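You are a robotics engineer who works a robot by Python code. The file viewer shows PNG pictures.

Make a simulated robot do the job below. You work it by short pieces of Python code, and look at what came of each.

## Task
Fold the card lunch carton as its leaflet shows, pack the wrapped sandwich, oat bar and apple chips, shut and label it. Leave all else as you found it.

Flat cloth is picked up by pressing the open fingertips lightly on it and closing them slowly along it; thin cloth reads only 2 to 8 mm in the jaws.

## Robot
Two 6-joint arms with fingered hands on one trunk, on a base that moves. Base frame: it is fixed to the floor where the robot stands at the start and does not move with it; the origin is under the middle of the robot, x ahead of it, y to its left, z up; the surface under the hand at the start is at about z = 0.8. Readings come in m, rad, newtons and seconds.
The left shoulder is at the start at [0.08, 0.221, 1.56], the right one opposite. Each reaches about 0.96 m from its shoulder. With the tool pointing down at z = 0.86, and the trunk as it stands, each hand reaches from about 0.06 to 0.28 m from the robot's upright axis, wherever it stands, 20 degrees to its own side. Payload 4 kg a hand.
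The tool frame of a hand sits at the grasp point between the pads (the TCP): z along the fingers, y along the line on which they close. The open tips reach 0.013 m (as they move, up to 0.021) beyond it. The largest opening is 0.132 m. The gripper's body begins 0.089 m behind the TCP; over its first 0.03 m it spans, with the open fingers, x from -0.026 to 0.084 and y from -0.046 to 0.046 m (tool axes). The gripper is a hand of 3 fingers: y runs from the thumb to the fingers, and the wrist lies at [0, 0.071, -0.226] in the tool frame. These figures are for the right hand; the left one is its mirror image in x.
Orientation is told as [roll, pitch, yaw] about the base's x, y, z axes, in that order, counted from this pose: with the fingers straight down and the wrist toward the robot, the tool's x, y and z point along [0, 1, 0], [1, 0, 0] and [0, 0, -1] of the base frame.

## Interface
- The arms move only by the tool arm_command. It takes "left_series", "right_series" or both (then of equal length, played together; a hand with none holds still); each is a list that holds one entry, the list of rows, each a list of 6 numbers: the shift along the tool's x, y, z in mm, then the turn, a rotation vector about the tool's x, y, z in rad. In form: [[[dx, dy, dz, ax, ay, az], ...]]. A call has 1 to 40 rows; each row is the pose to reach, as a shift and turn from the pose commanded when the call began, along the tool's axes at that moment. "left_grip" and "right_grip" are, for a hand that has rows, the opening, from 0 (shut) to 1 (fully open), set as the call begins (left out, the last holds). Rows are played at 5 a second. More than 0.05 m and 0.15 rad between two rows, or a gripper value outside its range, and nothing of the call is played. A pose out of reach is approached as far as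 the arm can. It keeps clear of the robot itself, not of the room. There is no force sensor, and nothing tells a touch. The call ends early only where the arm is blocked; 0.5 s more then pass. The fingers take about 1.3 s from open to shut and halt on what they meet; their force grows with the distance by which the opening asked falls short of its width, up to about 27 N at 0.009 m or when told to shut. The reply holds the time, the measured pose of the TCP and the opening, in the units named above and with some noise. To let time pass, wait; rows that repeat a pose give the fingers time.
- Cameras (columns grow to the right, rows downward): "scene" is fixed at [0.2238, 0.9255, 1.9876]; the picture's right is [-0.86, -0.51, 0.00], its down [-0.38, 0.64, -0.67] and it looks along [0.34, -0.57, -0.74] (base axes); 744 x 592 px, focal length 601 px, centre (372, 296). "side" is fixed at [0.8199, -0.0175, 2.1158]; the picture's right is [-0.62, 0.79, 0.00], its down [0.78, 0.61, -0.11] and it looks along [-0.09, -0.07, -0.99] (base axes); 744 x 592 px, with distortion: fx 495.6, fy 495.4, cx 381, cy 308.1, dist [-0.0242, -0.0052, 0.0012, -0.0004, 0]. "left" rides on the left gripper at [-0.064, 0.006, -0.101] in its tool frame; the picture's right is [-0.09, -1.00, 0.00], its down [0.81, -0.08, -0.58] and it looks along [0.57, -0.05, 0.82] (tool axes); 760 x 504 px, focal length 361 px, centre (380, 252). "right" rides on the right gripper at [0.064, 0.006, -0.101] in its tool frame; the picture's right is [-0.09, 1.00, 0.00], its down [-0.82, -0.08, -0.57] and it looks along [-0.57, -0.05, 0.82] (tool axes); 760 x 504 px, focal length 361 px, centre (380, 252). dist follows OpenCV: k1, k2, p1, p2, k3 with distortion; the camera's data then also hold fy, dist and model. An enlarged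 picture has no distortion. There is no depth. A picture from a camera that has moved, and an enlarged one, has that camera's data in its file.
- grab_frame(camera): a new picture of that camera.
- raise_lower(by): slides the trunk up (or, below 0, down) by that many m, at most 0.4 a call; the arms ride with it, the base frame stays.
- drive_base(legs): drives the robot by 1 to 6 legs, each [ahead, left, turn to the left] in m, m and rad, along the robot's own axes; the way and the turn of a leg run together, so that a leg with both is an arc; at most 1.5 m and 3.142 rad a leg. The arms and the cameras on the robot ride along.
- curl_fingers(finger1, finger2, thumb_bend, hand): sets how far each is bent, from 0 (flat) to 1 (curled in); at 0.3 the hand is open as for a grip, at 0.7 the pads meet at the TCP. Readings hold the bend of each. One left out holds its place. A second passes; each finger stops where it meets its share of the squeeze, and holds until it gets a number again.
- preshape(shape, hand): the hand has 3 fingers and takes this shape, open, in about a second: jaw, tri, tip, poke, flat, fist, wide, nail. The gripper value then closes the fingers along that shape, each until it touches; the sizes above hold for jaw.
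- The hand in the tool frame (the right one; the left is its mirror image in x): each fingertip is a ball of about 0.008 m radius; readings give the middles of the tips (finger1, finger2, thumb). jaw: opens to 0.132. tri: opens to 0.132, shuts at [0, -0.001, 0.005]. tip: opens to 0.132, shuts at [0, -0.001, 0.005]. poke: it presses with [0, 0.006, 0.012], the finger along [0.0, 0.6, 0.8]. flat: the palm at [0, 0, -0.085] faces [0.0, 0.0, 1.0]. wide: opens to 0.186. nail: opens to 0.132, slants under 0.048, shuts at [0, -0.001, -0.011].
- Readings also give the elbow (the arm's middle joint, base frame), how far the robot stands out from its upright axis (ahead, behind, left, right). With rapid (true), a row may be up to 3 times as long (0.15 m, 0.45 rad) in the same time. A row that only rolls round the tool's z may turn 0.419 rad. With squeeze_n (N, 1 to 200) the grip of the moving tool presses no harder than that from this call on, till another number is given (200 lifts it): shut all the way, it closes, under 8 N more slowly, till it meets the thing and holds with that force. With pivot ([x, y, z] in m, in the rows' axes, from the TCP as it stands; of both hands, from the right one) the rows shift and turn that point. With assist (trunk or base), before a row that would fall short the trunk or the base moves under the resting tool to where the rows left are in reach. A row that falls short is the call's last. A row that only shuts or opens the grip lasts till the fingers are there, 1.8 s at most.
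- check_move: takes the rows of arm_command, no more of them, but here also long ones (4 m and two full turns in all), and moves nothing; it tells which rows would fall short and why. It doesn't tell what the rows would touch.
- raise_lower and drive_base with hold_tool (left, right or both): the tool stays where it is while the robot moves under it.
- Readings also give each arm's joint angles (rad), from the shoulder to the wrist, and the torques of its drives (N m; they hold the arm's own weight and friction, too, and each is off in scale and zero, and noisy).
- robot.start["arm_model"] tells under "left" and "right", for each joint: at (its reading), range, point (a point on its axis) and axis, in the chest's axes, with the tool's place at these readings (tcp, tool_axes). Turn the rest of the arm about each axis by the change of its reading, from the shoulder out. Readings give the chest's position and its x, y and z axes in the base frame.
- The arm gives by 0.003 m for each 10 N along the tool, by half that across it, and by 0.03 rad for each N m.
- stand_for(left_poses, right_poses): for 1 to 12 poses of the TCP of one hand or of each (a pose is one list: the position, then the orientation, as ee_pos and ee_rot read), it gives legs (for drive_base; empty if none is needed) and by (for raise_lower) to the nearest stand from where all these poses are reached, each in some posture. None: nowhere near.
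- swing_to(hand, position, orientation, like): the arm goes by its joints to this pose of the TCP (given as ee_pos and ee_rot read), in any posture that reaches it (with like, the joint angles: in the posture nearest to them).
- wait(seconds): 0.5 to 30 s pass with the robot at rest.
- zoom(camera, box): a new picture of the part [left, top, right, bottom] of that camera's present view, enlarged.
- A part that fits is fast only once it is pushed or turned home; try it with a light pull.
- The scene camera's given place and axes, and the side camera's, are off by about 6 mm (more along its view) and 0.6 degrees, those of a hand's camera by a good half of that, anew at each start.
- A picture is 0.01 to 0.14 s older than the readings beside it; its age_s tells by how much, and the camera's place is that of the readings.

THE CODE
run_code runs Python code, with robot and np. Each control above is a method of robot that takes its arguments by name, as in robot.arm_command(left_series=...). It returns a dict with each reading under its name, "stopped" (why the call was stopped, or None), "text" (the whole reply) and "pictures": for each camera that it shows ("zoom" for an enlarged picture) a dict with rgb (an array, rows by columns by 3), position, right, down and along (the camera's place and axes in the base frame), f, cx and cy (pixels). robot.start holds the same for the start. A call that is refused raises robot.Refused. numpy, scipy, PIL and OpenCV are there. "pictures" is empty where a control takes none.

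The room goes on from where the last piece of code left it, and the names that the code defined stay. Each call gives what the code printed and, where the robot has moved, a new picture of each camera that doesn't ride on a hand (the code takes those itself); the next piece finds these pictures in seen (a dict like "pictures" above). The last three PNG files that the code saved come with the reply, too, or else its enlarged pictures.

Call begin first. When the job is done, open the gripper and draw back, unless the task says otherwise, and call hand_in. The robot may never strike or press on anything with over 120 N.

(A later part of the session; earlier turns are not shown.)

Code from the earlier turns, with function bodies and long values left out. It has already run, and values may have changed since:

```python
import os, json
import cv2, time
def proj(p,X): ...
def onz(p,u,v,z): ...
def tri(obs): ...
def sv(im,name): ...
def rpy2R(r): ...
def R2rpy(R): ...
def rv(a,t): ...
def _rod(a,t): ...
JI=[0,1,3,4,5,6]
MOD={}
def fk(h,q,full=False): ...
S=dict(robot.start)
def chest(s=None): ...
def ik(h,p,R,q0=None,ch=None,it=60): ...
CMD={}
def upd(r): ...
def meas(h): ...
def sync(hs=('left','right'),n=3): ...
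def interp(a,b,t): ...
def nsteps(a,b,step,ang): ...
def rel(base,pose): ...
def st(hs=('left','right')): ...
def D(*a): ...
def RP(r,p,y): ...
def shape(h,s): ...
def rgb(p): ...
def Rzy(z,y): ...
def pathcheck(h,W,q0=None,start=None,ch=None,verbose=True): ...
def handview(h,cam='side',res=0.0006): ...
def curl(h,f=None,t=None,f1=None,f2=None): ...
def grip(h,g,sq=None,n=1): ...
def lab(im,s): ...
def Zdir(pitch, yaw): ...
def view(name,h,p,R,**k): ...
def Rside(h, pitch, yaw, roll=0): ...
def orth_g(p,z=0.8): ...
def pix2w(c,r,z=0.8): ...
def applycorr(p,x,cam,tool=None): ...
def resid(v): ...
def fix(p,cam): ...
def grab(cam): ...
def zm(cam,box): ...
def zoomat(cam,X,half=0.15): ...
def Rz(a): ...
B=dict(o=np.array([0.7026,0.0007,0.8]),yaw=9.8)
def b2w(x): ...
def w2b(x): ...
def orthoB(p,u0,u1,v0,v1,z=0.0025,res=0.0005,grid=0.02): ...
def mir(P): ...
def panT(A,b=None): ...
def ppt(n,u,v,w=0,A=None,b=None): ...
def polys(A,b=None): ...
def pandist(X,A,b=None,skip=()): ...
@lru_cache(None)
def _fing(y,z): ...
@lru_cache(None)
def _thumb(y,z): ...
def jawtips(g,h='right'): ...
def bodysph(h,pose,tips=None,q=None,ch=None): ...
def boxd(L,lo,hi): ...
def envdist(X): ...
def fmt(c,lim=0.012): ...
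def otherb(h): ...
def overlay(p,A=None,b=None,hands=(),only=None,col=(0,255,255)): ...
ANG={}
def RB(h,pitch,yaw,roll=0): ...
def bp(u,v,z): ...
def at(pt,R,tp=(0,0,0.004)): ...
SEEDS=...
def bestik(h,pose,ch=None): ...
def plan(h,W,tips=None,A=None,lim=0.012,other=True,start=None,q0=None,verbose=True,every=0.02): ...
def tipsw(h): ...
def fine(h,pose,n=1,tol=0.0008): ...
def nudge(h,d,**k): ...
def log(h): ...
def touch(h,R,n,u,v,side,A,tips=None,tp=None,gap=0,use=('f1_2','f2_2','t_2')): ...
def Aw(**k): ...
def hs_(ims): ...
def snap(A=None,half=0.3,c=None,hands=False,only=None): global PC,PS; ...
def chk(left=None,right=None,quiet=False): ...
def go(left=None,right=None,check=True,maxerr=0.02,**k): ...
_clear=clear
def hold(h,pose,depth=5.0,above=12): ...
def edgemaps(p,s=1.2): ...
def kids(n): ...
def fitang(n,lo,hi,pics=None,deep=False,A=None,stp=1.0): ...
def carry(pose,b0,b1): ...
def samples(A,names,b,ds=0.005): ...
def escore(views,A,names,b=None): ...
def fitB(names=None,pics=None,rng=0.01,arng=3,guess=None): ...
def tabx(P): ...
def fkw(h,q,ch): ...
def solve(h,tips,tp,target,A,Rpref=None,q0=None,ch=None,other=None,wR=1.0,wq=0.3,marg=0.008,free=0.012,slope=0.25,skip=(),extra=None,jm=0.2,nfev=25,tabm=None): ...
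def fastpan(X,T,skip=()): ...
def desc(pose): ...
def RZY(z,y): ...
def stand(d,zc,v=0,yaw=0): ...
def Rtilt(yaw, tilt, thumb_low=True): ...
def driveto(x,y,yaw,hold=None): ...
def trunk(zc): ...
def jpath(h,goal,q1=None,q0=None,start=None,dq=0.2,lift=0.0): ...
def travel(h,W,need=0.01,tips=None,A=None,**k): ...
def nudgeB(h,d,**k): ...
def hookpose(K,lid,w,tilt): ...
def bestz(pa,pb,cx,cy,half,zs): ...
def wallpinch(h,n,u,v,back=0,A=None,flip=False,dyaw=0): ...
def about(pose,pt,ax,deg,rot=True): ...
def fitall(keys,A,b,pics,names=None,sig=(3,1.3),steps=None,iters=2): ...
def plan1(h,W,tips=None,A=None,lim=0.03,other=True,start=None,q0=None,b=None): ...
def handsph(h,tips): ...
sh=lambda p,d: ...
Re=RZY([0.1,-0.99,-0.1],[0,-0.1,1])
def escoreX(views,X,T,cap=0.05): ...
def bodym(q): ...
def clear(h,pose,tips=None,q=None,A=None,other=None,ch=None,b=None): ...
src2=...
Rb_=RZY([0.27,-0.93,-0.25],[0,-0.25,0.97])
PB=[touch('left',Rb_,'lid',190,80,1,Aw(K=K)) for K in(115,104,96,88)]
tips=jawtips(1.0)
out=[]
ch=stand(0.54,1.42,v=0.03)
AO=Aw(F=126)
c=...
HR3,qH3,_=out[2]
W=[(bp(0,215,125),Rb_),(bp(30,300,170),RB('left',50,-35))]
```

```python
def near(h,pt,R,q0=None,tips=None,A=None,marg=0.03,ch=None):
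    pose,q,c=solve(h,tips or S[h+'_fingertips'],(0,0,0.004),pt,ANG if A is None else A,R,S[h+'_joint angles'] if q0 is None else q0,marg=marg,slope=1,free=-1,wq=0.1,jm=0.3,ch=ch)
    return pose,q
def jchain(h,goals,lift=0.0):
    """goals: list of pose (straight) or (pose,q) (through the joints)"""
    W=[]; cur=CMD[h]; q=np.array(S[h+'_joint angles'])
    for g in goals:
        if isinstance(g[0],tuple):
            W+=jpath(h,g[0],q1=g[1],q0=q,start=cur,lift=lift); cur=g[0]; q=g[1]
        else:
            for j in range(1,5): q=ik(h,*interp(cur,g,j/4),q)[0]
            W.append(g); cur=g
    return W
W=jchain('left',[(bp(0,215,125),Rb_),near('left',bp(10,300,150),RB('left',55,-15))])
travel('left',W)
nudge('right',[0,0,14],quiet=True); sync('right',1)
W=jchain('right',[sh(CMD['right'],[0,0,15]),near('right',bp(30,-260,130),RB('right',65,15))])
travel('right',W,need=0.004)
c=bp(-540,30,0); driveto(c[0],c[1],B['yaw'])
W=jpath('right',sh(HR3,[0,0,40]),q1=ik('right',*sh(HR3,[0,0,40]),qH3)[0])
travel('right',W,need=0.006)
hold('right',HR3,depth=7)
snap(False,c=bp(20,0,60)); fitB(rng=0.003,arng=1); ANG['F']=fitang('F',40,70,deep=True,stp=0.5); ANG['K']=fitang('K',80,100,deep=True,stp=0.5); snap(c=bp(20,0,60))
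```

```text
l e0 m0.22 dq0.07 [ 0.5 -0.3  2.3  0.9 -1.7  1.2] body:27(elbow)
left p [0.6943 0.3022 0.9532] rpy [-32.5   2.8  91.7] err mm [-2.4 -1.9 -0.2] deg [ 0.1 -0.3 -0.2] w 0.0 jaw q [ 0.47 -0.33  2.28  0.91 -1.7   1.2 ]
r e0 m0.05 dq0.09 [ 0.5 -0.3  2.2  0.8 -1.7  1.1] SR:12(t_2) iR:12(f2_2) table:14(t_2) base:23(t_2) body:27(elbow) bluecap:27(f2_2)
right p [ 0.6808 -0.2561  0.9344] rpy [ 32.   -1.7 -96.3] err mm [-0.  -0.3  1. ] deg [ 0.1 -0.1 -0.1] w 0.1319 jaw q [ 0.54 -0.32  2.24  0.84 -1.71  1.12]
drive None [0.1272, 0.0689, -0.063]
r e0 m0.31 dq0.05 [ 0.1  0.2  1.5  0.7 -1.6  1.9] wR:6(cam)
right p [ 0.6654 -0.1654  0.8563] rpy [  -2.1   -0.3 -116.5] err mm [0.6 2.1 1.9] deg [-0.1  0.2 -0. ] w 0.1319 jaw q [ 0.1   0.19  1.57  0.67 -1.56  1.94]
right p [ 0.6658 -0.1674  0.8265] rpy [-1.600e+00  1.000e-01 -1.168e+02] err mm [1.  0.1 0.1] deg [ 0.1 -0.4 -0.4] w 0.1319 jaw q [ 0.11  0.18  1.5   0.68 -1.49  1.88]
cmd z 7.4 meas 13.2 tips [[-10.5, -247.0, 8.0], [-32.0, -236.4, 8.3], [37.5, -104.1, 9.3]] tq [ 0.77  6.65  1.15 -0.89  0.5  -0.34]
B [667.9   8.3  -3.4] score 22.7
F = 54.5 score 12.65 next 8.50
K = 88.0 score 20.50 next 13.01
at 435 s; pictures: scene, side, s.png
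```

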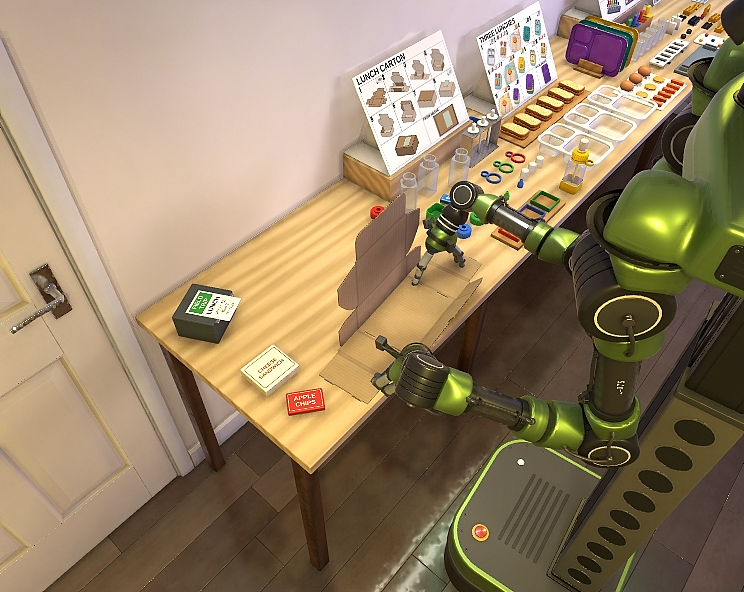

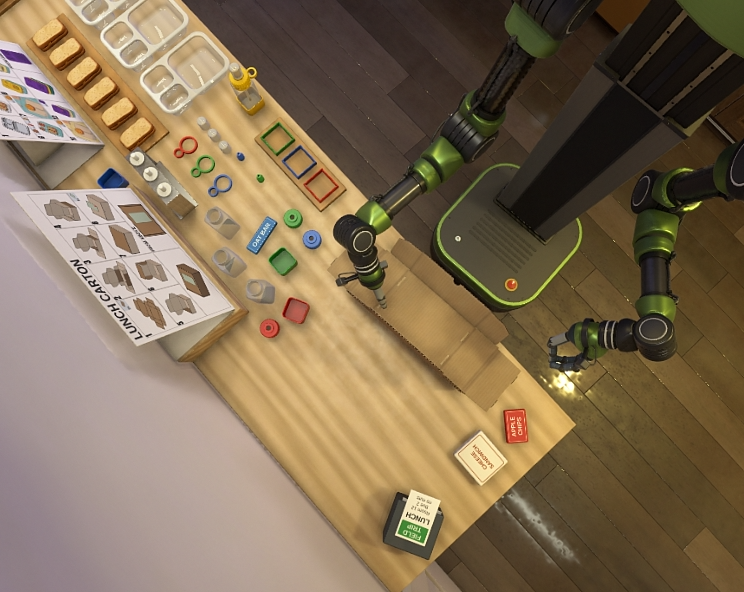

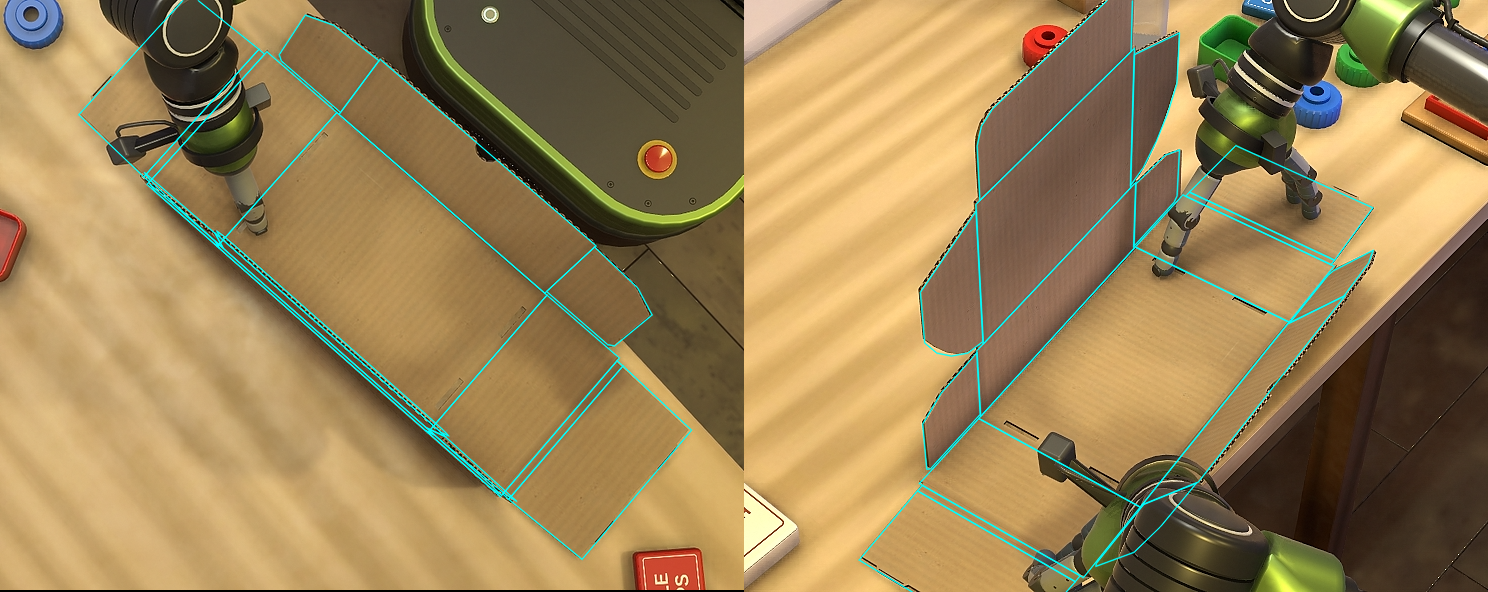

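```python
FP=[]
for F_,s,pit in[(48,66,8),(62,64,8),(76,60,10),(90,58,14),(102,59,18),(113,61,24),(122,62,28)]:
    A=Aw(F=F_); FP.append((touch('left',RB('left',pit,-38),'F',-77-s,-30,-1,A),A))
p0=FP[0][0]
W=jchain('left',[near('left',bp(-130,270,110),RB('left',45,-20)),near('left',bp(-160,120,70),RB('left',20,-40)),(sh(p0,[-25,20,0]),bestik('left',sh(p0,[-25,20,0]))[0]),p0])
e,c,q=plan1('left',W); print(chk(left=W))
plan('left',[a[0] for a in FP[1:]],A=[a[1] for a in FP[1:]],start=p0,q0=q,lim=0.02)
print(fmt(clear('right',meas('right'),None,S['right_joint angles'],Aw(F=126)),0.03))
```

```text
l e0 m0.24 dq0.10 [-0.4 -0.3  1.5  1.8 -1.  -0.4] eFL:-7(t_2) F:2(t_2) body:15(elbow) table:25(f2_2)
True
l0 e0 m0.84 dq0.06 [-0.4 -0.3  1.5  1.7 -1.  -0.3] F:-0(f1_2)
l1 e0 m0.87 dq0.10 [-0.4 -0.3  1.5  1.6 -1.  -0.2] F:-0(f1_2)
l2 e0 m0.89 dq0.16 [-0.3 -0.3  1.6  1.5 -1.  -0. ] F:0(f1_2)
l3 e0 m0.92 dq0.15 [-0.3 -0.2  1.6  1.4 -1.   0.1] F:0(f1_2)
l4 e0 m0.94 dq0.20 [-0.3 -0.2  1.6  1.3 -1.1  0.3] F:-0(f2_2)
l5 e0 m0.92 dq0.12 [-0.3 -0.2  1.6  1.2 -1.1  0.4] F:0(f2_2)
iR:-2(f1_2) base:-2(t_2) table:-0(f1_2) SR:4(t_2) wR:14(cam) pR:26(f2_2) K:28(t_2) eKR:29(t_2) eFR:30(f2_0)
at 435 s; pictures: scene, side
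```

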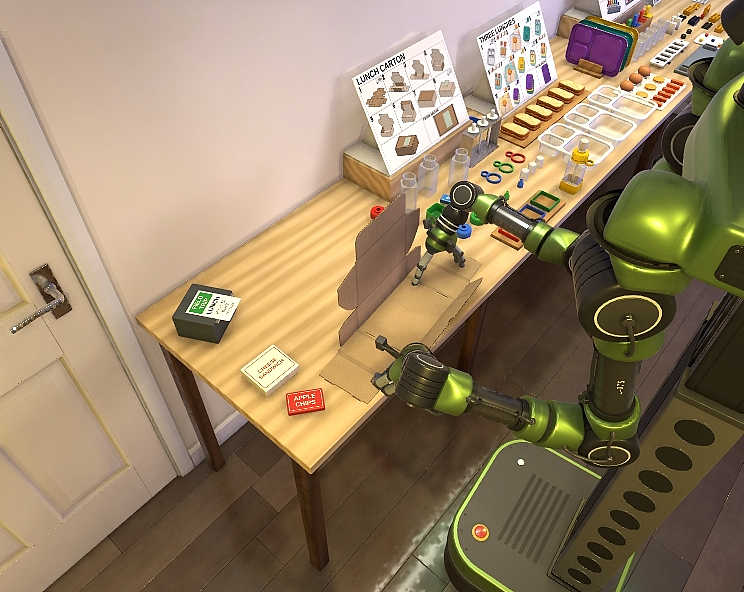

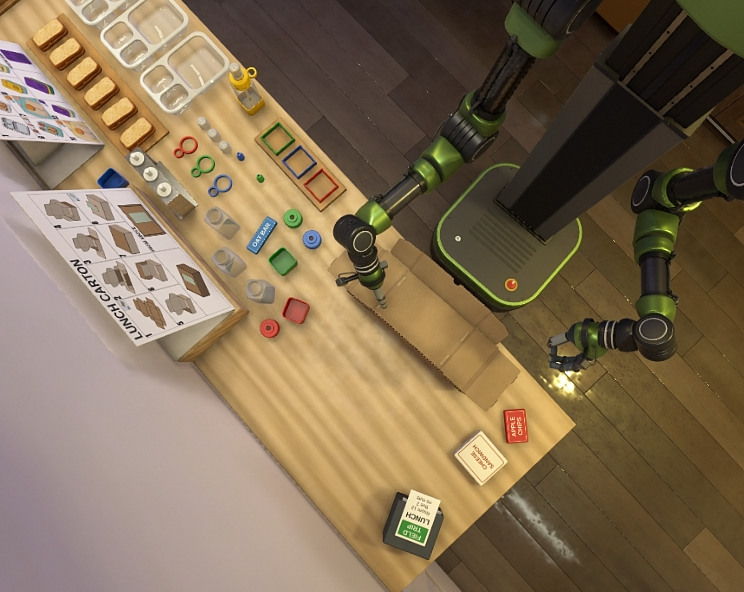

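```python
src3='''
def mkfree(h,tips=None,A=None,other=True,ch=None):
    ch=ch or chest(); tips=tips if tips is not None else S[h+'_fingertips']; T=panT(ANG if A is None else A); ob=otherb(h) if other is True else other; rng=MOD[h]['rng']
    def dist(q):
        if np.minimum(q-rng[:,0],rng[:,1]-q)[JI].min()<0.0 : return -1
        pose=fkw(h,q,ch); X,r,l=bodysph(h,pose,tips,q,ch)
        d=np.min(list(envdist(X).values())+list(fastpan(X,T)),axis=0)-r
        d[-18:]-=0.005
        m=d.min()
        if ob is not None: m=min(m,((np.linalg.norm(X[:,None]-ob[0][None],axis=2)-ob[1][None]).min(1)-r).min()-0.01)
        m=min(m,bodym(q)*2+0.012,(np.minimum(q-rng[:,0],rng[:,1]-q)[JI].min())*0.3+0.005,(abs(q[5])-0.2)*0.3,(q[3]-0.25)*0.3)
        L=(X[:-18]-ch[0])@ch[1]; m=min(m,(boxd(L,[-0.3,-0.16,-2],[0.06,0.16,0.3])-r[:-18]).min())
        return m
    return dist
WQ=np.array([1,1,0,0.8,0.45,0.45,0.3])
def route(h,qg,margin=0.02,tips=None,A=None,other=True,q0=None,iters=600,seed=0):
    rs=np.random.RandomState(seed); dist=mkfree(h,tips,A,other); q0=np.array(S[h+'_joint angles'] if q0 is None else q0,float); qg=np.array(qg,float)
    d0,dg=dist(q0),dist(qg)
    def need(q): return min(margin,d0-0.002+0.06*np.linalg.norm((q-q0)*WQ),dg-0.002+0.06*np.linalg.norm((q-qg)*WQ))
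    def edge(a,b):
        L=np.linalg.norm((b-a)*WQ); t=0
        while True:
            q=a+(b-a)*t; d=dist(q)
            if d<need(q): return False
            if t>=1: return True
            t=min(1,t+max(0.015,min(0.12,(d-0.003)*1.4))/max(L,1e-6))
    path=None
    if edge(q0,qg): path=[q0,qg]
    else:
        Ta=[(q0,-1)]; Tb=[(qg,-1)]; rng=MOD[h]['rng']; sw=False
        for it in range(iters):
            t=rs.rand(); qr=q0*(1-t)+qg*t+rs.randn(7)*np.array([.35,.35,0,.45,.5,.4,.5])*rs.choice([0.4,1.0]); qr=np.clip(qr,rng[:,0]+0.05*(rng[:,1]>0),rng[:,1]-0.05*(rng[:,1]>0))
            i=int(np.argmin([np.linalg.norm((n[0]-qr)*WQ) for n in Ta])); a=Ta[i][0]; L=np.linalg.norm((qr-a)*WQ); qn=a+(qr-a)*min(1,0.3/L)
            if edge(a,qn):
                Ta.append((qn,i)); j=int(np.argmin([np.linalg.norm((n[0]-qn)*WQ) for n in Tb]))
                if edge(qn,Tb[j][0]):
                    def up(T,i):
                        o=[]
                        while i>=0: o.append(T[i][0]); i=T[i][1]
                        return o
                    path=up(Ta,len(Ta)-1)[::-1]+up(Tb,j)
                    if sw: path=path[::-1]
                    break
            Ta,Tb=Tb,Ta; sw=not sw
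        if path is None: raise RuntimeError('no route d0 %.3f dg %.3f'%(d0,dg))
        i=0
        while i<len(path)-2:
            for j in range(len(path)-1,i+1,-1):
                if edge(path[i],path[j]): path=path[:i+1]+path[j:]; break
            i+=1
    return path
def reach(h,goal,qg=None,margin=0.02,tips=None,A=None,need=0.004,corr=1,run=True,**k):
    if isinstance(goal[0],tuple): goal,qg=goal
    q0=np.array(S[h+'_joint angles'],float)
    c=[ik(h,*goal,s) for s in ([qg] if qg is not None else [q0]+SEEDS)]; c=[o for o in c if o[1]<0.001]
    if not c: raise RuntimeError('goal out of reach')
    qg=min(c,key=lambda o:np.abs(o[0]-q0).max())[0]
    path=route(h,qg,margin,tips,A); ch=chest(); Q=[]
    for a,b in zip(path[:-1],path[1:]):
        n=max(1,int(np.ceil(np.abs(b-a).max()/0.18))); Q+=[a+(b-a)*(i+1)/n for i in range(n)]
    off=CMD[h][0]-fkw(h,q0,ch)[0]
    W=[(fkw(h,q,ch)[0]+off*(1-(i+1)/len(Q)),fkw(h,q,ch)[1]) for i,q in enumerate(Q[:-1])]+[goal]
    e,cl,q=plan1(h,W,tips,A)
    if e>0.004 or cl<min(need,mkfree(h,tips,A)(q0)-0.003): raise RuntimeError('path not clear')
    if not run: return W
    for s in range(0,len(W),30): go(**{h:W[s:s+30]},quiet=True,**k)
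    if corr: fine(h,goal,corr)
'''
exec(src3)
t0=time.time(); reach('left',sh(p0,[-22,12,0])); print(time.time()-t0)
go(left=[a[0] for a in FP],step=0.006); log('right')
snap(False,c=bp(0,0,60)); fitang('F',100,135,deep=True); snap(Aw(F=122),c=bp(0,0,60)); os.rename('s.png','s1.png')
upd(robot.wait(seconds=10))
go(left=[a[0] for a in FP[1:-1][::-1]],step=0.01)
snap(False,c=bp(0,0,60)); ANG['F']=fitang('F',65,115,deep=True,stp=0.5); snap(c=bp(0,0,60))
```

```text
l e0 m0.30 dq0.08 [-0.4 -0.4  1.5  1.8 -1.  -0.4] body:24(elbow) F:26(f2_2)
left p [0.5079 0.0013 0.8392] rpy [-81.9  -0.1  48.9] err mm [ 0.9 -0.2  1.2] deg [ 0.1 -0.   0.4] w 0.0 jaw q [-0.4  -0.39  1.51  1.76 -0.97 -0.38]
15.669470310211182
left p [ 0.6114 -0.0161  0.8659] rpy [-62.1   0.   48.7] err mm [2.3 0.7 3.9] deg [-0.  -0.   0.1] w 0.0 jaw q [-0.32 -0.18  1.66  1.2  -1.09  0.42]
cmd z 7.4 meas 15.0 tips [[-9.9, -247.9, 9.6], [-31.6, -239.1, 10.3], [39.9, -108.0, 10.9]] tq [ 0.24  4.53  1.18 -0.49 -0.45 -0.33]
F = 124.0 score 10.10 next 5.79
left p [ 0.5423 -0.0123  0.8533] rpy [-82.3   0.2  48.9] err mm [0.5 0.3 2.9] deg [-0.3 -0.1  0.4] w 0.0 jaw q [-0.39 -0.32  1.51  1.72 -0.97 -0.31]
F = 95.5 score 10.87 next 10.44
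at 461 s; pictures: scene, side, s1.png, s.png
```

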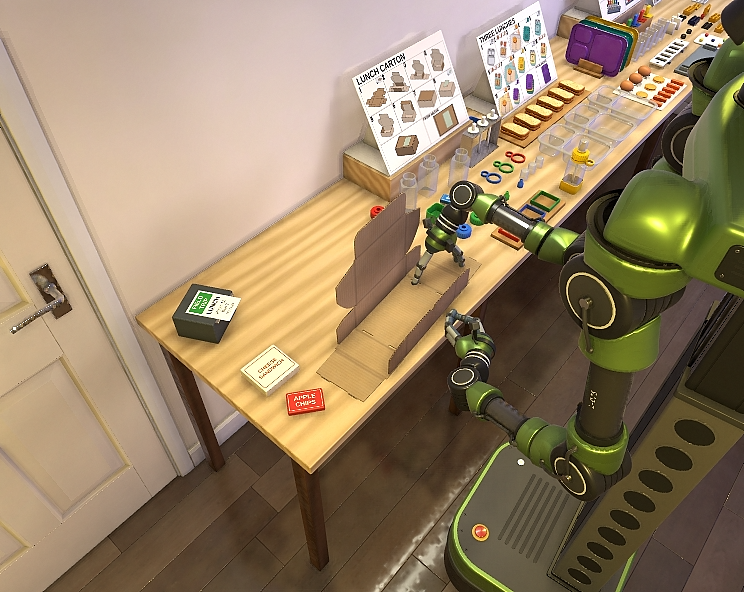

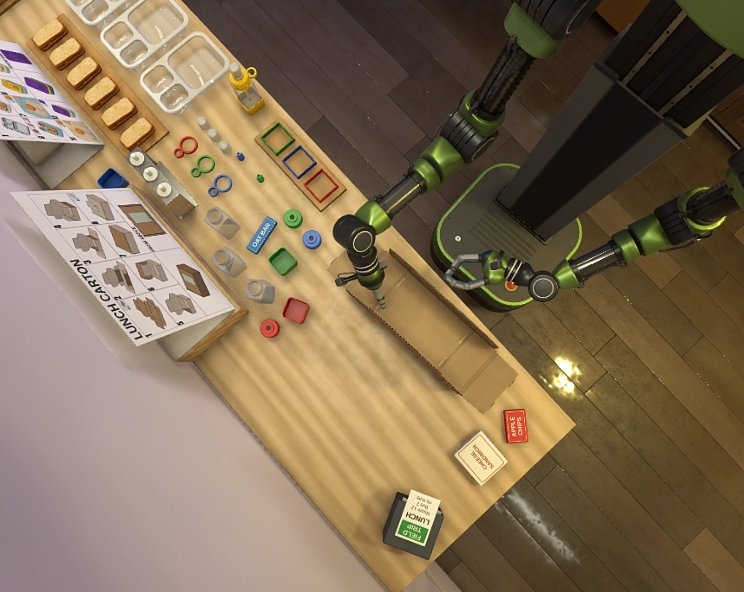

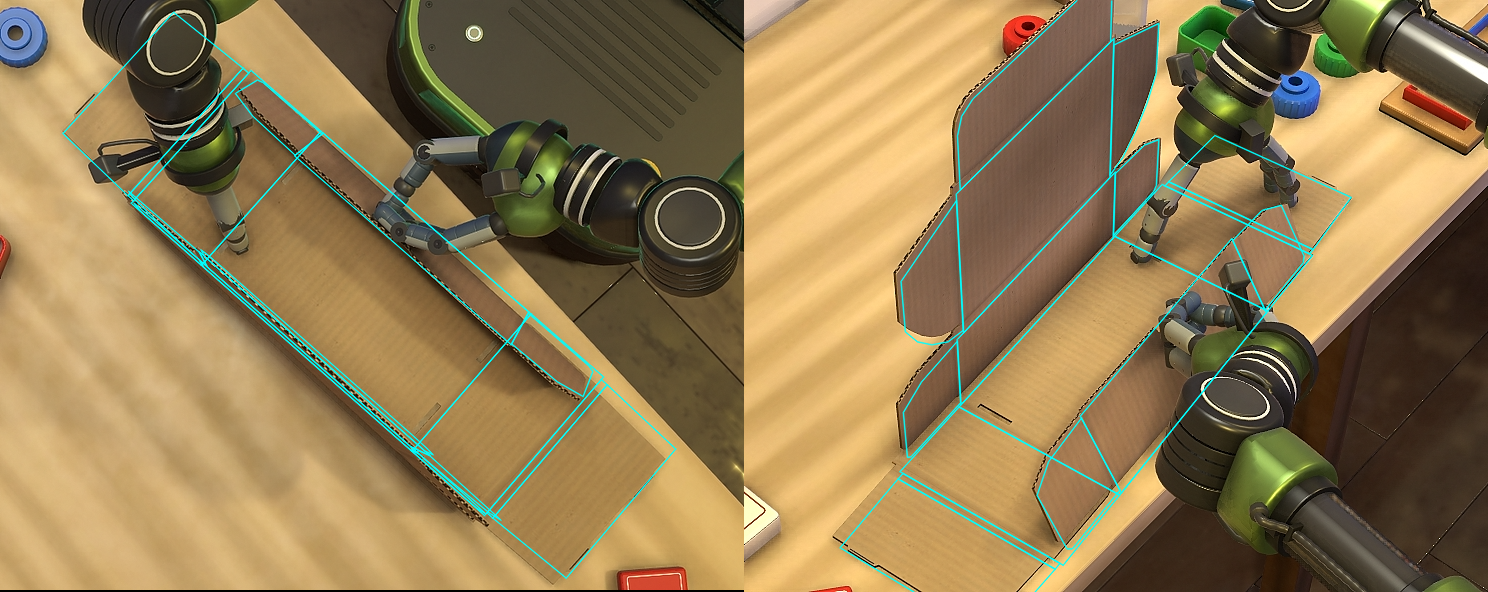

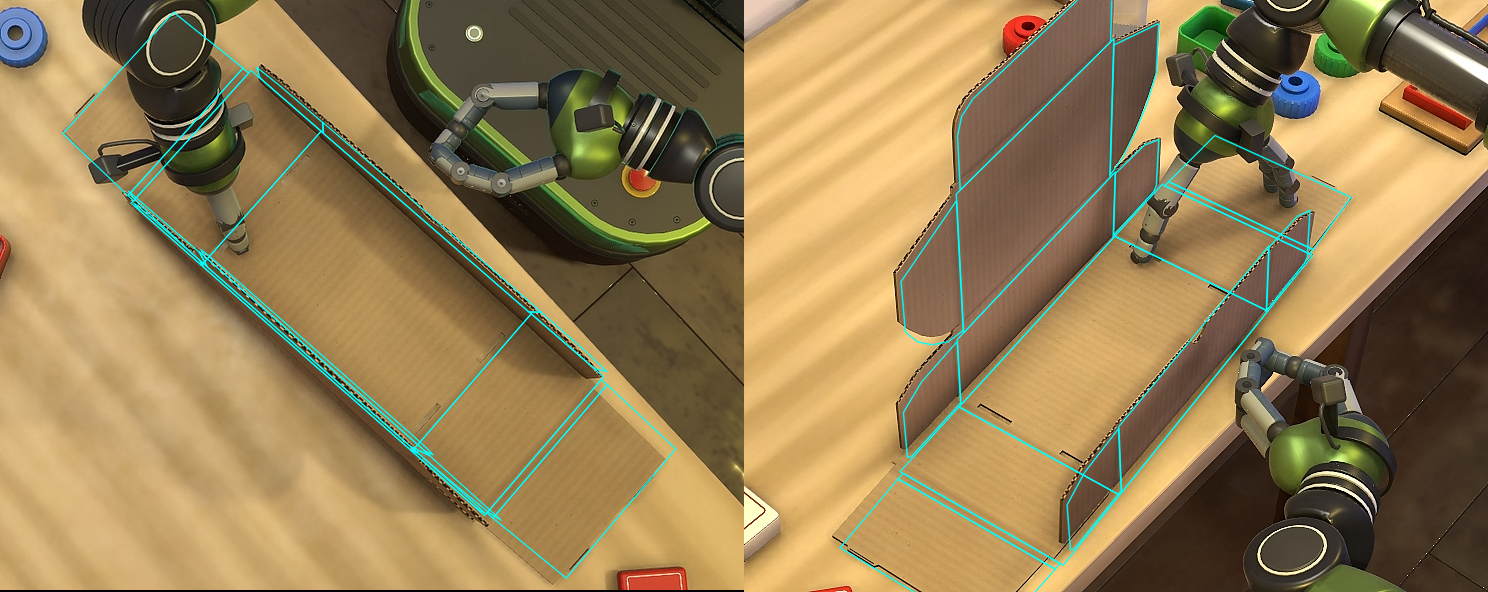

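```python
fitB(['base','SL','SR','iL','iR','K','lid','wL','wR','tuck','eKL','eKR'],rng=0.005,arng=2)
def refit(keys,half=0.3,c=None,names=None,extra=(),sig=(2,1.2)):
    snap(False,half=half,c=bp(10,0,60) if c is None else c)
    a,b=fitall(keys,ANG,{**B,'tilt':(0,0)},[PS,PC]+list(extra),names=names,sig=sig); ANG.update({k:float(v) for k,v in a.items()}); B['o']=b['o']; B['yaw']=float(b['yaw'])
    sv(hs_([overlay(PS),overlay(PC)]),'s.png')
ANG['F']=fitang('F',80,105,deep=True,stp=0.5)
refit(['x','y','yaw','F','K'])
p=grab('left'); sv(overlay(p),'a.png')
```

```text
B [673.4   9.1  -5.1] score 20.6
F = 90.0 score 13.81 next 11.04
score 24.9 [0.6729 0.0089 0.8   ] yaw -4.7 [0 0] {'F': np.float64(89.7), 'K': np.float64(88.5)}
at 461 s; pictures: s.png, a.png
```

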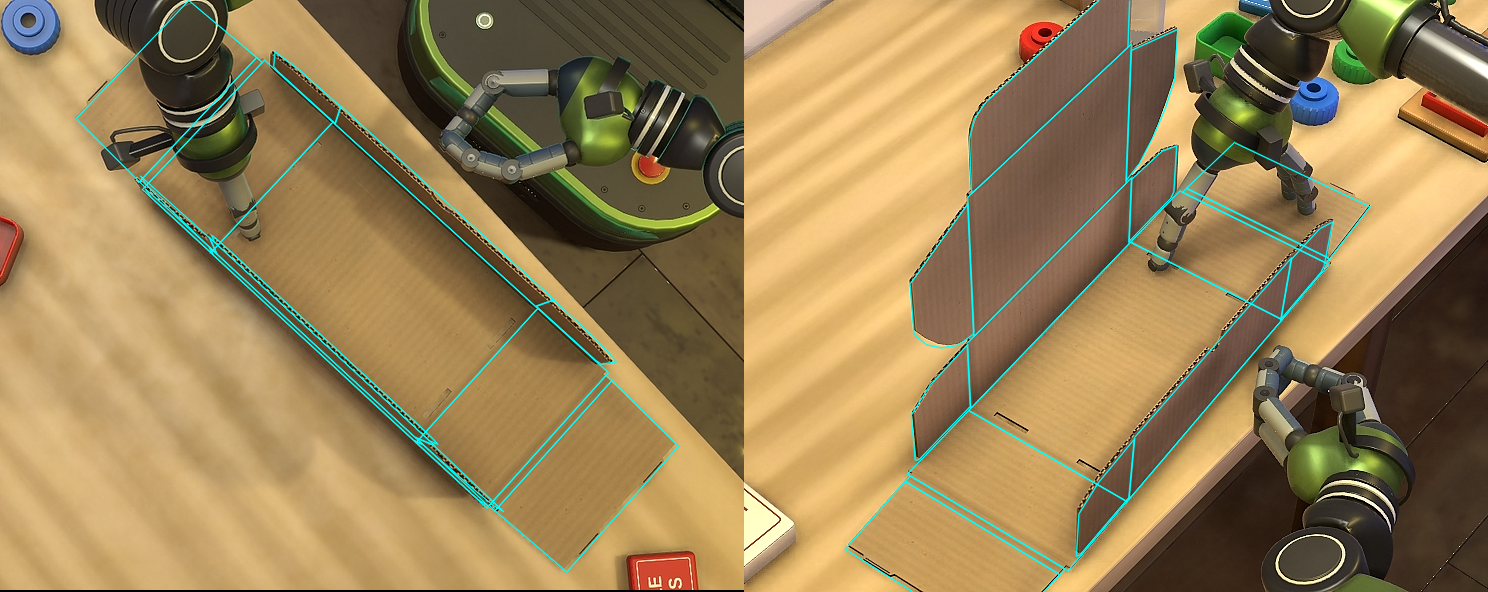

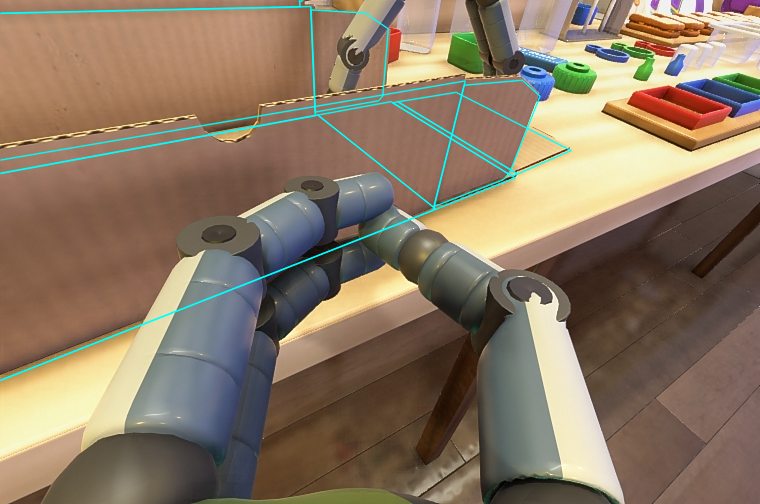

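```python
def foldplan(h,n,uv,angs,Rs,ti,side=-1,tips=None,marg=0.010,wq=0.2,q0=None,Aof=None,other=True,skip=(),slope=0.1):
    tips=tips if tips is not None else S[h+'_fingertips']; ob=otherb(h) if other is True else other; out=[]; q=q0
    for i,t in enumerate(angs):
        A=Aof(t) if Aof else Aw(**{n:t}); c=uv[i] if isinstance(uv,list) else uv
        R=Rs[i] if isinstance(Rs,list) and i<len(Rs) else (Rs if i==0 else out[-1][0][1])
        tg=ppt(n,c[0],c[1],side*9.6,A)
        if q is None: q=bestik(h,at(tg,R,tips[ti]))[0]
        pose,q,cost=solve(h,tips,tips[ti],tg,A,R,q,marg=marg,slope=slope,wq=wq,other=ob,skip=skip)
        print(t,'cost %.2f'%cost,desc(pose),np.round(q[JI],1),fmt(clear(h,pose,tips,q,A,ob),0.018)); out.append((pose,A,q))
    return out
def Rtop(yaw,pitch): return Rtilt(yaw,90-pitch)
angs=[-14,0,20,40,60,80,100,113,124]
EP=foldplan('left','eFL',(-114,168),angs,[Rtop(y,25) for y in np.linspace(-40,-75,9)],1)
```

```text
-14 cost 0.01 p[-111  158   40] z[ 0.59 -0.65 -0.47] y[ 0.39 -0.28  0.88] [ 0.2 -0.3  1.9  0.4 -1.4 -1. ] eFL:0(f2_2)
0 cost 0.00 p[-98 162  39] z[ 0.63 -0.64 -0.43] y[ 0.32 -0.3   0.9 ] [ 0.2 -0.3  1.9  0.4 -1.3 -1. ] eFL:0(f2_2)
20 cost 0.00 p[-80 163  39] z[ 0.6  -0.68 -0.43] y[ 0.28 -0.32  0.9 ] [ 0.2 -0.2  1.8  0.4 -1.3 -1.1] eFL:0(f2_2)
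40 cost 0.00 p[-63 158  39] z[ 0.55 -0.72 -0.42] y[ 0.25 -0.34  0.91] [ 0.2 -0.2  1.7  0.4 -1.4 -1.2] eFL:0(f2_2) table:12(t_0) SL:17(t_1)
60 cost 0.01 p[-49 148  39] z[ 0.41 -0.81 -0.42] y[ 0.19 -0.38  0.91] [ 0.2 -0.1  1.6  0.4 -1.4 -1.3] eFL:0(f2_2) SL:9(t_0) pL:9(t_0) iL:10(t_0) table:12(t_0)
80 cost 0.08 p[-40 136  38] z[ 0.16 -0.86 -0.49] y[-0.04 -0.5   0.86] [ 0.1  0.1  1.5  0.4 -1.5 -1.6] eFL:0(f2_2) SL:13(t_0) pL:13(t_0) iL:15(t_0) table:15(t_0)
100 cost 13.09 p[-35 116  45] z[ 0.27 -0.96 -0.1 ] y[0.59 0.09 0.8 ] [ 0.2  0.2  1.1  0.8 -1.7 -1.3] eFL:-9(f1_2) SL:5(t_0) table:8(t_0) iL:12(palm) pL:16(t_0)
113 cost 9.49 p[-37 100  42] z[ 0.27 -0.52 -0.81] y[ 0.43 -0.69  0.58] [-0.2  0.1  1.6 -0.  -1.8 -0.9] eFL:-8(t_2) F:17(t_1)
124 cost 9.38 p[-41  93  42] z[ 0.16 -0.55 -0.82] y[ 0.3  -0.76  0.57] [-0.2  0.1  1.6 -0.1 -1.8 -1.1] eFL:-8(t_2) F:17(t_1)
at 461 s; pictures: none, as the robot has not moved
```

```python
def foldpath(h,n,uv,angs,Rs,side=-1,tips=None,Aof=None,q0=None,use=('f1_2','f2_2','t_2'),tp=None,lim=0.018,other=True):
    out=[]; q=q0; ob=otherb(h) if other is True else other
    for i,t in enumerate(angs):
        A=Aof(t) if Aof else Aw(**{n:t}); c=uv[i] if isinstance(uv,list) else uv
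        pose=touch(h,Rs[i],n,c[0],c[1],side,A,tips=tips,use=use,tp=tp)
        q,e,m=bestik(h,pose) if q is None else ik(h,*pose,q)
        X,r,l=bodysph(h,pose,tips,q); d=pandist(X,A)[n]-r; k=~np.isin(l,use)
        print(t,'e%.0f m%.2f'%(e*1000,m),desc(pose),np.round(q[JI],1),fmt(clear(h,pose,tips,q,A,ob),lim),'| rest %.0f(%s)'%(d[k].min()*1000,l[k][d[k].argmin()])); out.append((pose,A,q))
    return out
EP=foldpath('left','eFL',(-117,168),angs,[Rtop(y,p) for y,p in zip([-40,-42,-48,-55,-62,-70,-78,-83,-88],[28]*9)])
```

```text
-14 e0 m0.63 p[-111  164   43] z[ 0.68 -0.57 -0.47] y[ 0.36 -0.3   0.88] [ 0.1 -0.4  1.9  0.3 -1.3 -0.9] eFL:-0(f2_2) body:8(elbow) | rest 4(f2_1)
0 e0 m0.67 p[-98 170  43] z[ 0.66 -0.59 -0.47] y[ 0.35 -0.31  0.88] [ 0.2 -0.3  1.9  0.3 -1.3 -0.9] eFL:0(f2_2) | rest 5(f2_1)
20 e0 m0.61 p[-76 173  43] z[ 0.59 -0.66 -0.47] y[ 0.31 -0.35  0.88] [ 0.2 -0.2  1.8  0.3 -1.4 -1.1] eFL:-0(f2_2) | rest 6(f2_1)
40 e0 m0.56 p[-55 167  43] z[ 0.51 -0.72 -0.47] y[ 0.27 -0.38  0.88] [ 0.2 -0.1  1.7  0.4 -1.4 -1.2] eFL:-0(f2_2) | rest 7(f2_1)
60 e0 m0.53 p[-38 154  43] z[ 0.41 -0.78 -0.47] y[ 0.22 -0.41  0.88] [ 0.2 -0.   1.6  0.4 -1.5 -1.3] eFL:-0(f2_2) iL:16(t_0) pL:16(t_0) SL:17(t_0) | rest 7(f2_1)
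80 e0 m0.49 p[-29 140  43] z[ 0.3  -0.83 -0.47] y[ 0.16 -0.44  0.88] [ 0.1  0.   1.5  0.4 -1.5 -1.4] eFL:0(f1_2) SL:16(t_0) pL:16(t_0) iL:18(t_0) | rest 7(f1_1)
100 e0 m0.47 p[-23 124  43] z[ 0.18 -0.86 -0.47] y[ 0.1  -0.46  0.88] [ 0.1  0.1  1.5  0.4 -1.5 -1.5] eFL:0(f1_2) SL:16(t_0) | rest 7(f1_1)
113 e0 m0.45 p[-23 113  43] z[ 0.11 -0.88 -0.47] y[ 0.06 -0.47  0.88] [ 0.1  0.1  1.4  0.4 -1.6 -1.5] eFL:0(f1_2) SL:16(t_0) | rest 6(f1_1)
124 e0 m0.44 p[-24 104  43] z[ 0.03 -0.88 -0.47] y[ 0.02 -0.47  0.88] [ 0.1  0.2  1.4  0.4 -1.6 -1.6] eFL:0(f1_2) SL:16(t_0) | rest 6(f1_1)
at 461 s; pictures: none, as the robot has not moved
```

```python
EP=foldpath('left','eFL',[(-117,164)]*5+[(-117,170),(-117,174),(-117,175),(-117,175)],[-10]+angs[1:],[Rtop(y,28) for y in [-46,-46,-49,-55,-62,-70,-78,-83,-88]])
def runfold(h,EP,dwell=10,back=4,pre=(0,0,0),step=0.007):
    reach(h,sh(EP[0][0],pre),EP[0][2])
    go(**{h:[a[0] for a in EP]},step=step)
    snap(EP[-1][1],c=bp(0,0,50)); os.rename('s.png','s1.png')
    if dwell: upd(robot.wait(seconds=dwell))
    go(**{h:[a[0] for a in EP[back:-1][::-1]]},step=0.012,quiet=True)
runfold('left',EP,pre=(-8,8,0),back=4)
snap(False,c=bp(0,0,50)); ANG['eFL']=fitang('eFL',60,125,pics=[PS,PC,grab('left')]); snap(c=bp(0,0,50)); sv(overlay(grab('left')),'a.png')
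```

```text
-10 e0 m0.65 p[-107  162   43] z[ 0.61 -0.64 -0.47] y[ 0.33 -0.34  0.88] [ 0.2 -0.3  1.9  0.3 -1.4 -1. ] eFL:0(f2_2) | rest 4(f2_1)
0 e0 m0.64 p[-98 166  43] z[ 0.61 -0.64 -0.47] y[ 0.33 -0.34  0.88] [ 0.2 -0.3  1.9  0.3 -1.4 -1. ] eFL:0(f2_2) | rest 5(f2_1)
20 e0 m0.60 p[-78 169  43] z[ 0.58 -0.67 -0.47] y[ 0.31 -0.35  0.88] [ 0.2 -0.2  1.8  0.3 -1.4 -1.1] eFL:0(f2_2) | rest 6(f2_1)
40 e0 m0.56 p[-58 164  43] z[ 0.51 -0.72 -0.47] y[ 0.27 -0.38  0.88] [ 0.2 -0.1  1.7  0.4 -1.4 -1.2] eFL:0(f2_2) | rest 7(f2_1)
60 e0 m0.53 p[-42 152  43] z[ 0.41 -0.78 -0.47] y[ 0.22 -0.41  0.88] [ 0.2 -0.1  1.6  0.4 -1.5 -1.3] eFL:-0(f2_2) pL:16(t_0) iL:16(t_0) SL:16(t_0) | rest 7(f2_1)
80 e0 m0.49 p[-27 140  43] z[ 0.3  -0.83 -0.47] y[ 0.16 -0.44  0.88] [ 0.1  0.   1.5  0.4 -1.5 -1.4] eFL:0(f1_2) SL:16(t_0) pL:16(t_0) iL:18(t_0) | rest 7(f1_1)
100 e0 m0.47 p[-17 123  43] z[ 0.18 -0.86 -0.47] y[ 0.1  -0.46  0.88] [ 0.1  0.1  1.4  0.4 -1.5 -1.5] eFL:0(f1_2) SL:16(t_0) | rest 7(f1_1)
113 e0 m0.46 p[-16 110  43] z[ 0.11 -0.88 -0.47] y[ 0.06 -0.47  0.88] [ 0.1  0.2  1.4  0.4 -1.5 -1.5] eFL:0(f1_2) SL:16(t_0) | rest 6(f1_1)
124 e0 m0.44 p[-18 100  43] z[ 0.03 -0.88 -0.47] y[ 0.02 -0.47  0.88] [ 0.   0.2  1.3  0.4 -1.6 -1.6] eFL:0(f1_2) SL:16(t_0) | rest 6(f1_1)
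l e0 m0.64 dq0.06 [ 0.2 -0.3  1.9  0.3 -1.4 -1. ] body:16(elbow) eFL:17(f2_2) table:21(f2_2) F:25(f2_2)
left p [0.5711 0.1891 0.8421] rpy [  0.2 -61.8 -50.8] err mm [-0.6  1.3 -0.5] deg [0.3 0.1 0.1] w 0.0 jaw q [ 0.19 -0.36  1.92  0.33 -1.37 -1.05]
left p [0.6632 0.1124 0.842 ] rpy [ -0.3 -62.3 -92.3] err mm [ 0.1  2.7 -1.1] deg [-0.3  0.1  0.1] w 0.0 jaw q [ 0.05  0.19  1.37  0.39 -1.57 -1.6 ]
eFL = 92.0 score 3.37 next 3.19
at 485 s; pictures: scene, side, s1.png, s.png, a.png
```

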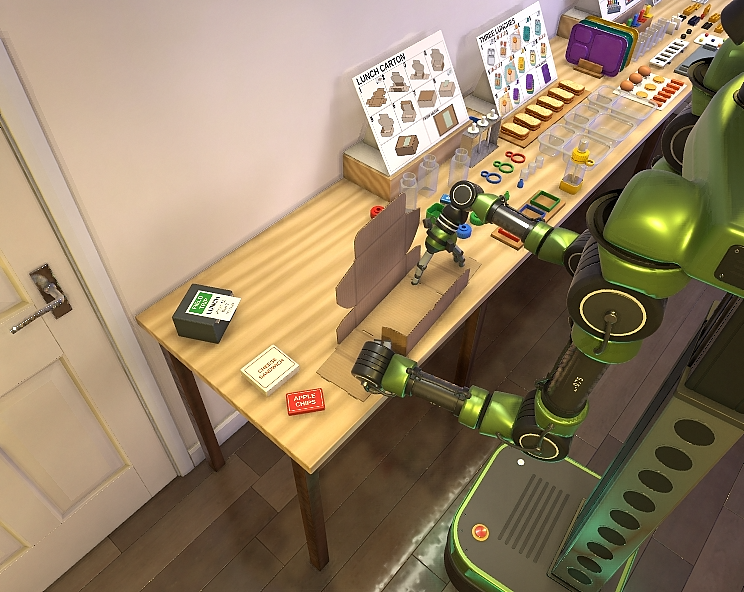

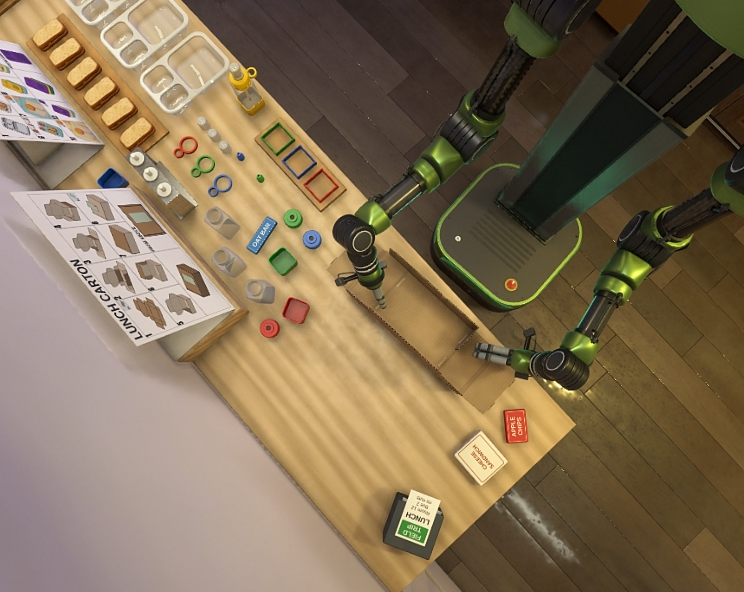

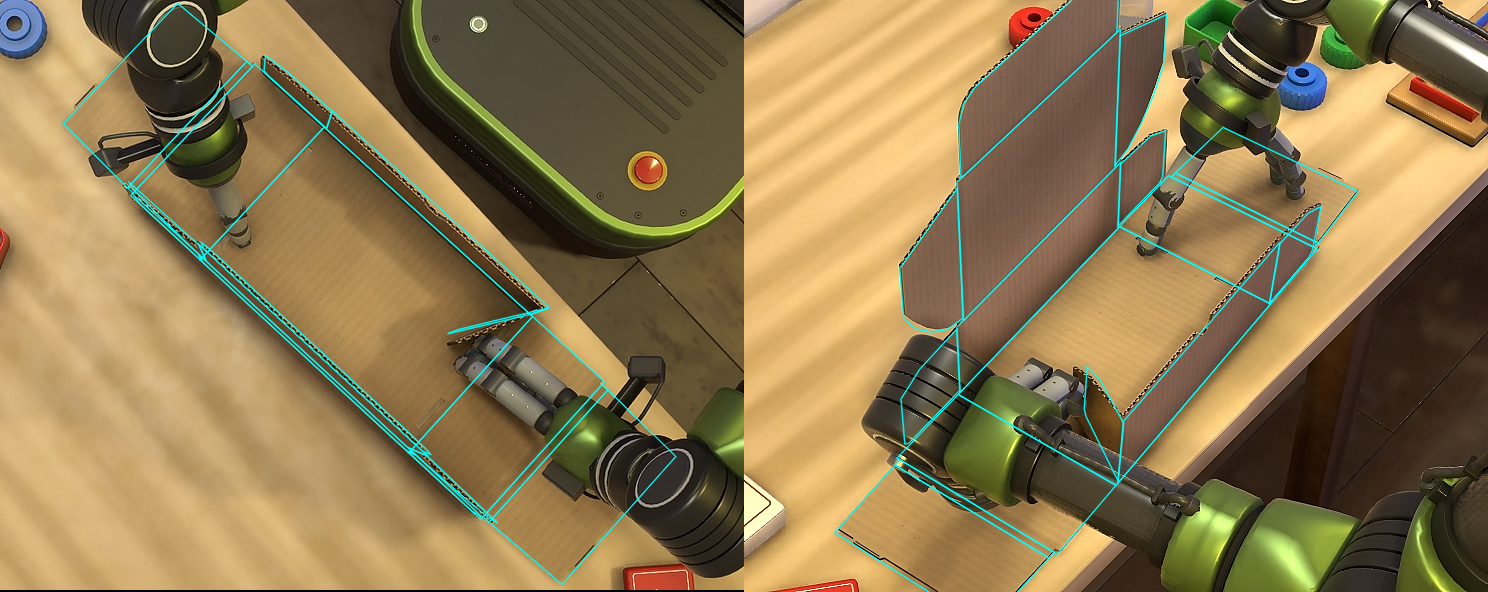

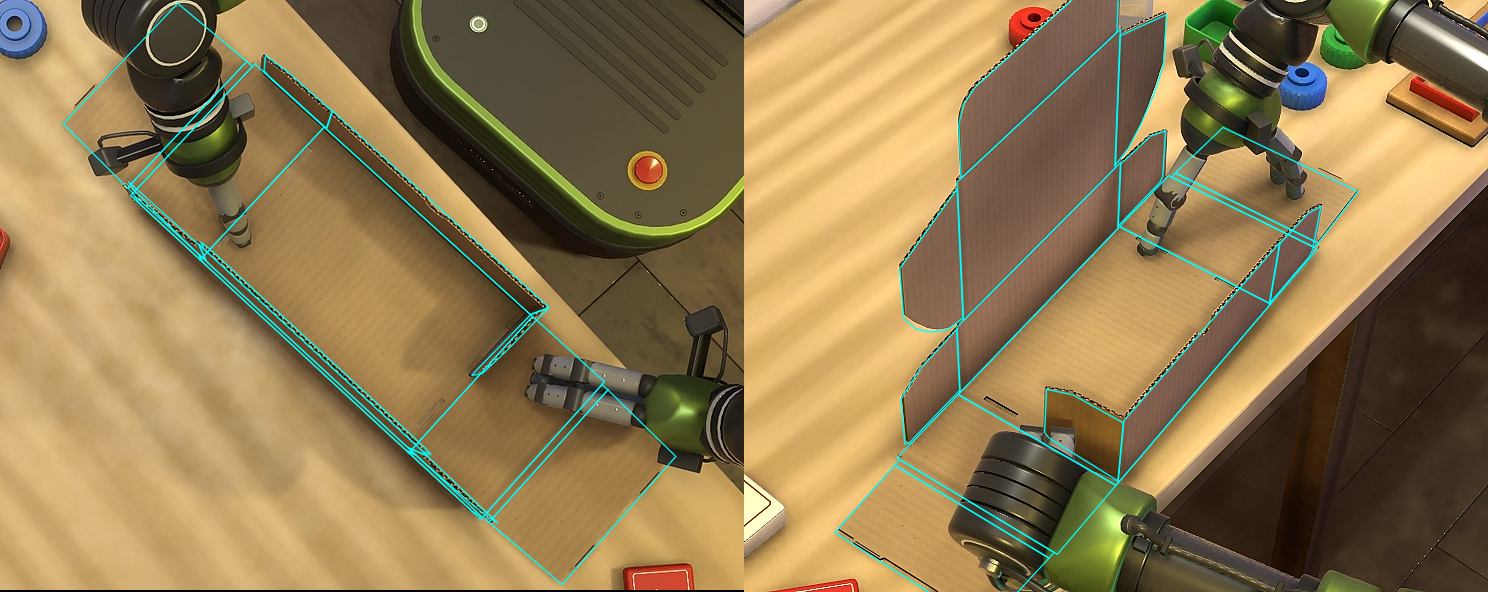

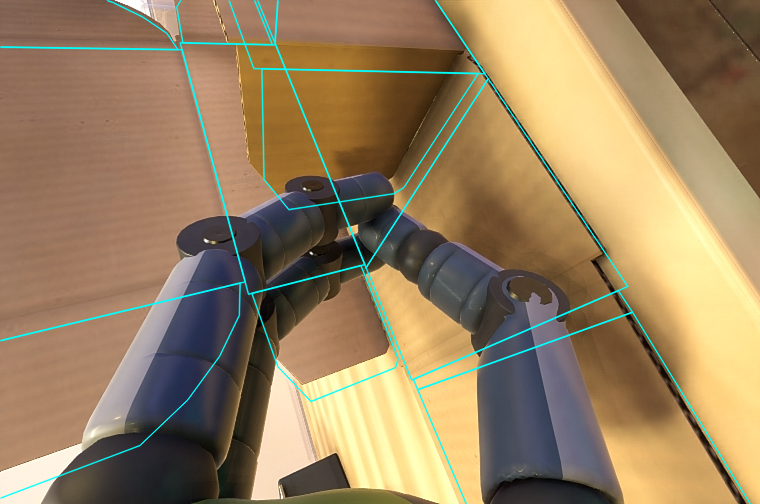

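```python
upd(robot.wait(seconds=1))
def tipov(h,half=0.08):
    ims=[]; T=tipsw(h)
    for cam in('side','scene'):
        p=zoomat(cam,T.mean(0)-meas(h)[1][:,2]*0.03,half); im=overlay(p)
        X,r,l=bodysph(h,meas(h)); z=(X-p['position'])@p['along']
        for uv,rr,zz,ll in zip(proj(p,X),r,z,l):
            if ll[0] in 'ft' and ll!='tag': cv2.circle(im,(int(uv[0]),int(uv[1])),int(rr*p['f']/zz),(255,0,255),1,cv2.LINE_AA)
        ims.append(im)
    return hs_(ims)
sv(tipov('left',0.11),'a.png'); sv(tipov('right',0.13),'b.png'); sv(hs_([overlay(grab('left')),overlay(grab('right'))]),'c.png'); st()
```

```text
left p [0.6459 0.1652 0.8427] rpy [ -0.7 -62.1 -66. ] err mm [ 2.2  1.7 -0.3] deg [-0.2  0.3  0.1] w 0.0 jaw q [ 0.16 -0.06  1.66  0.37 -1.49 -1.26]
right p [ 0.6674 -0.168   0.8151] rpy [  -1.1   -0.2 -117. ] err mm [ 2.6 -0.5  7.7] deg [-0.4 -0.7 -0.5] w 0.1314 jaw q [ 0.11  0.19  1.45  0.67 -1.45  1.86]
at 486 s; pictures: scene, side, a.png, b.png, c.png
```

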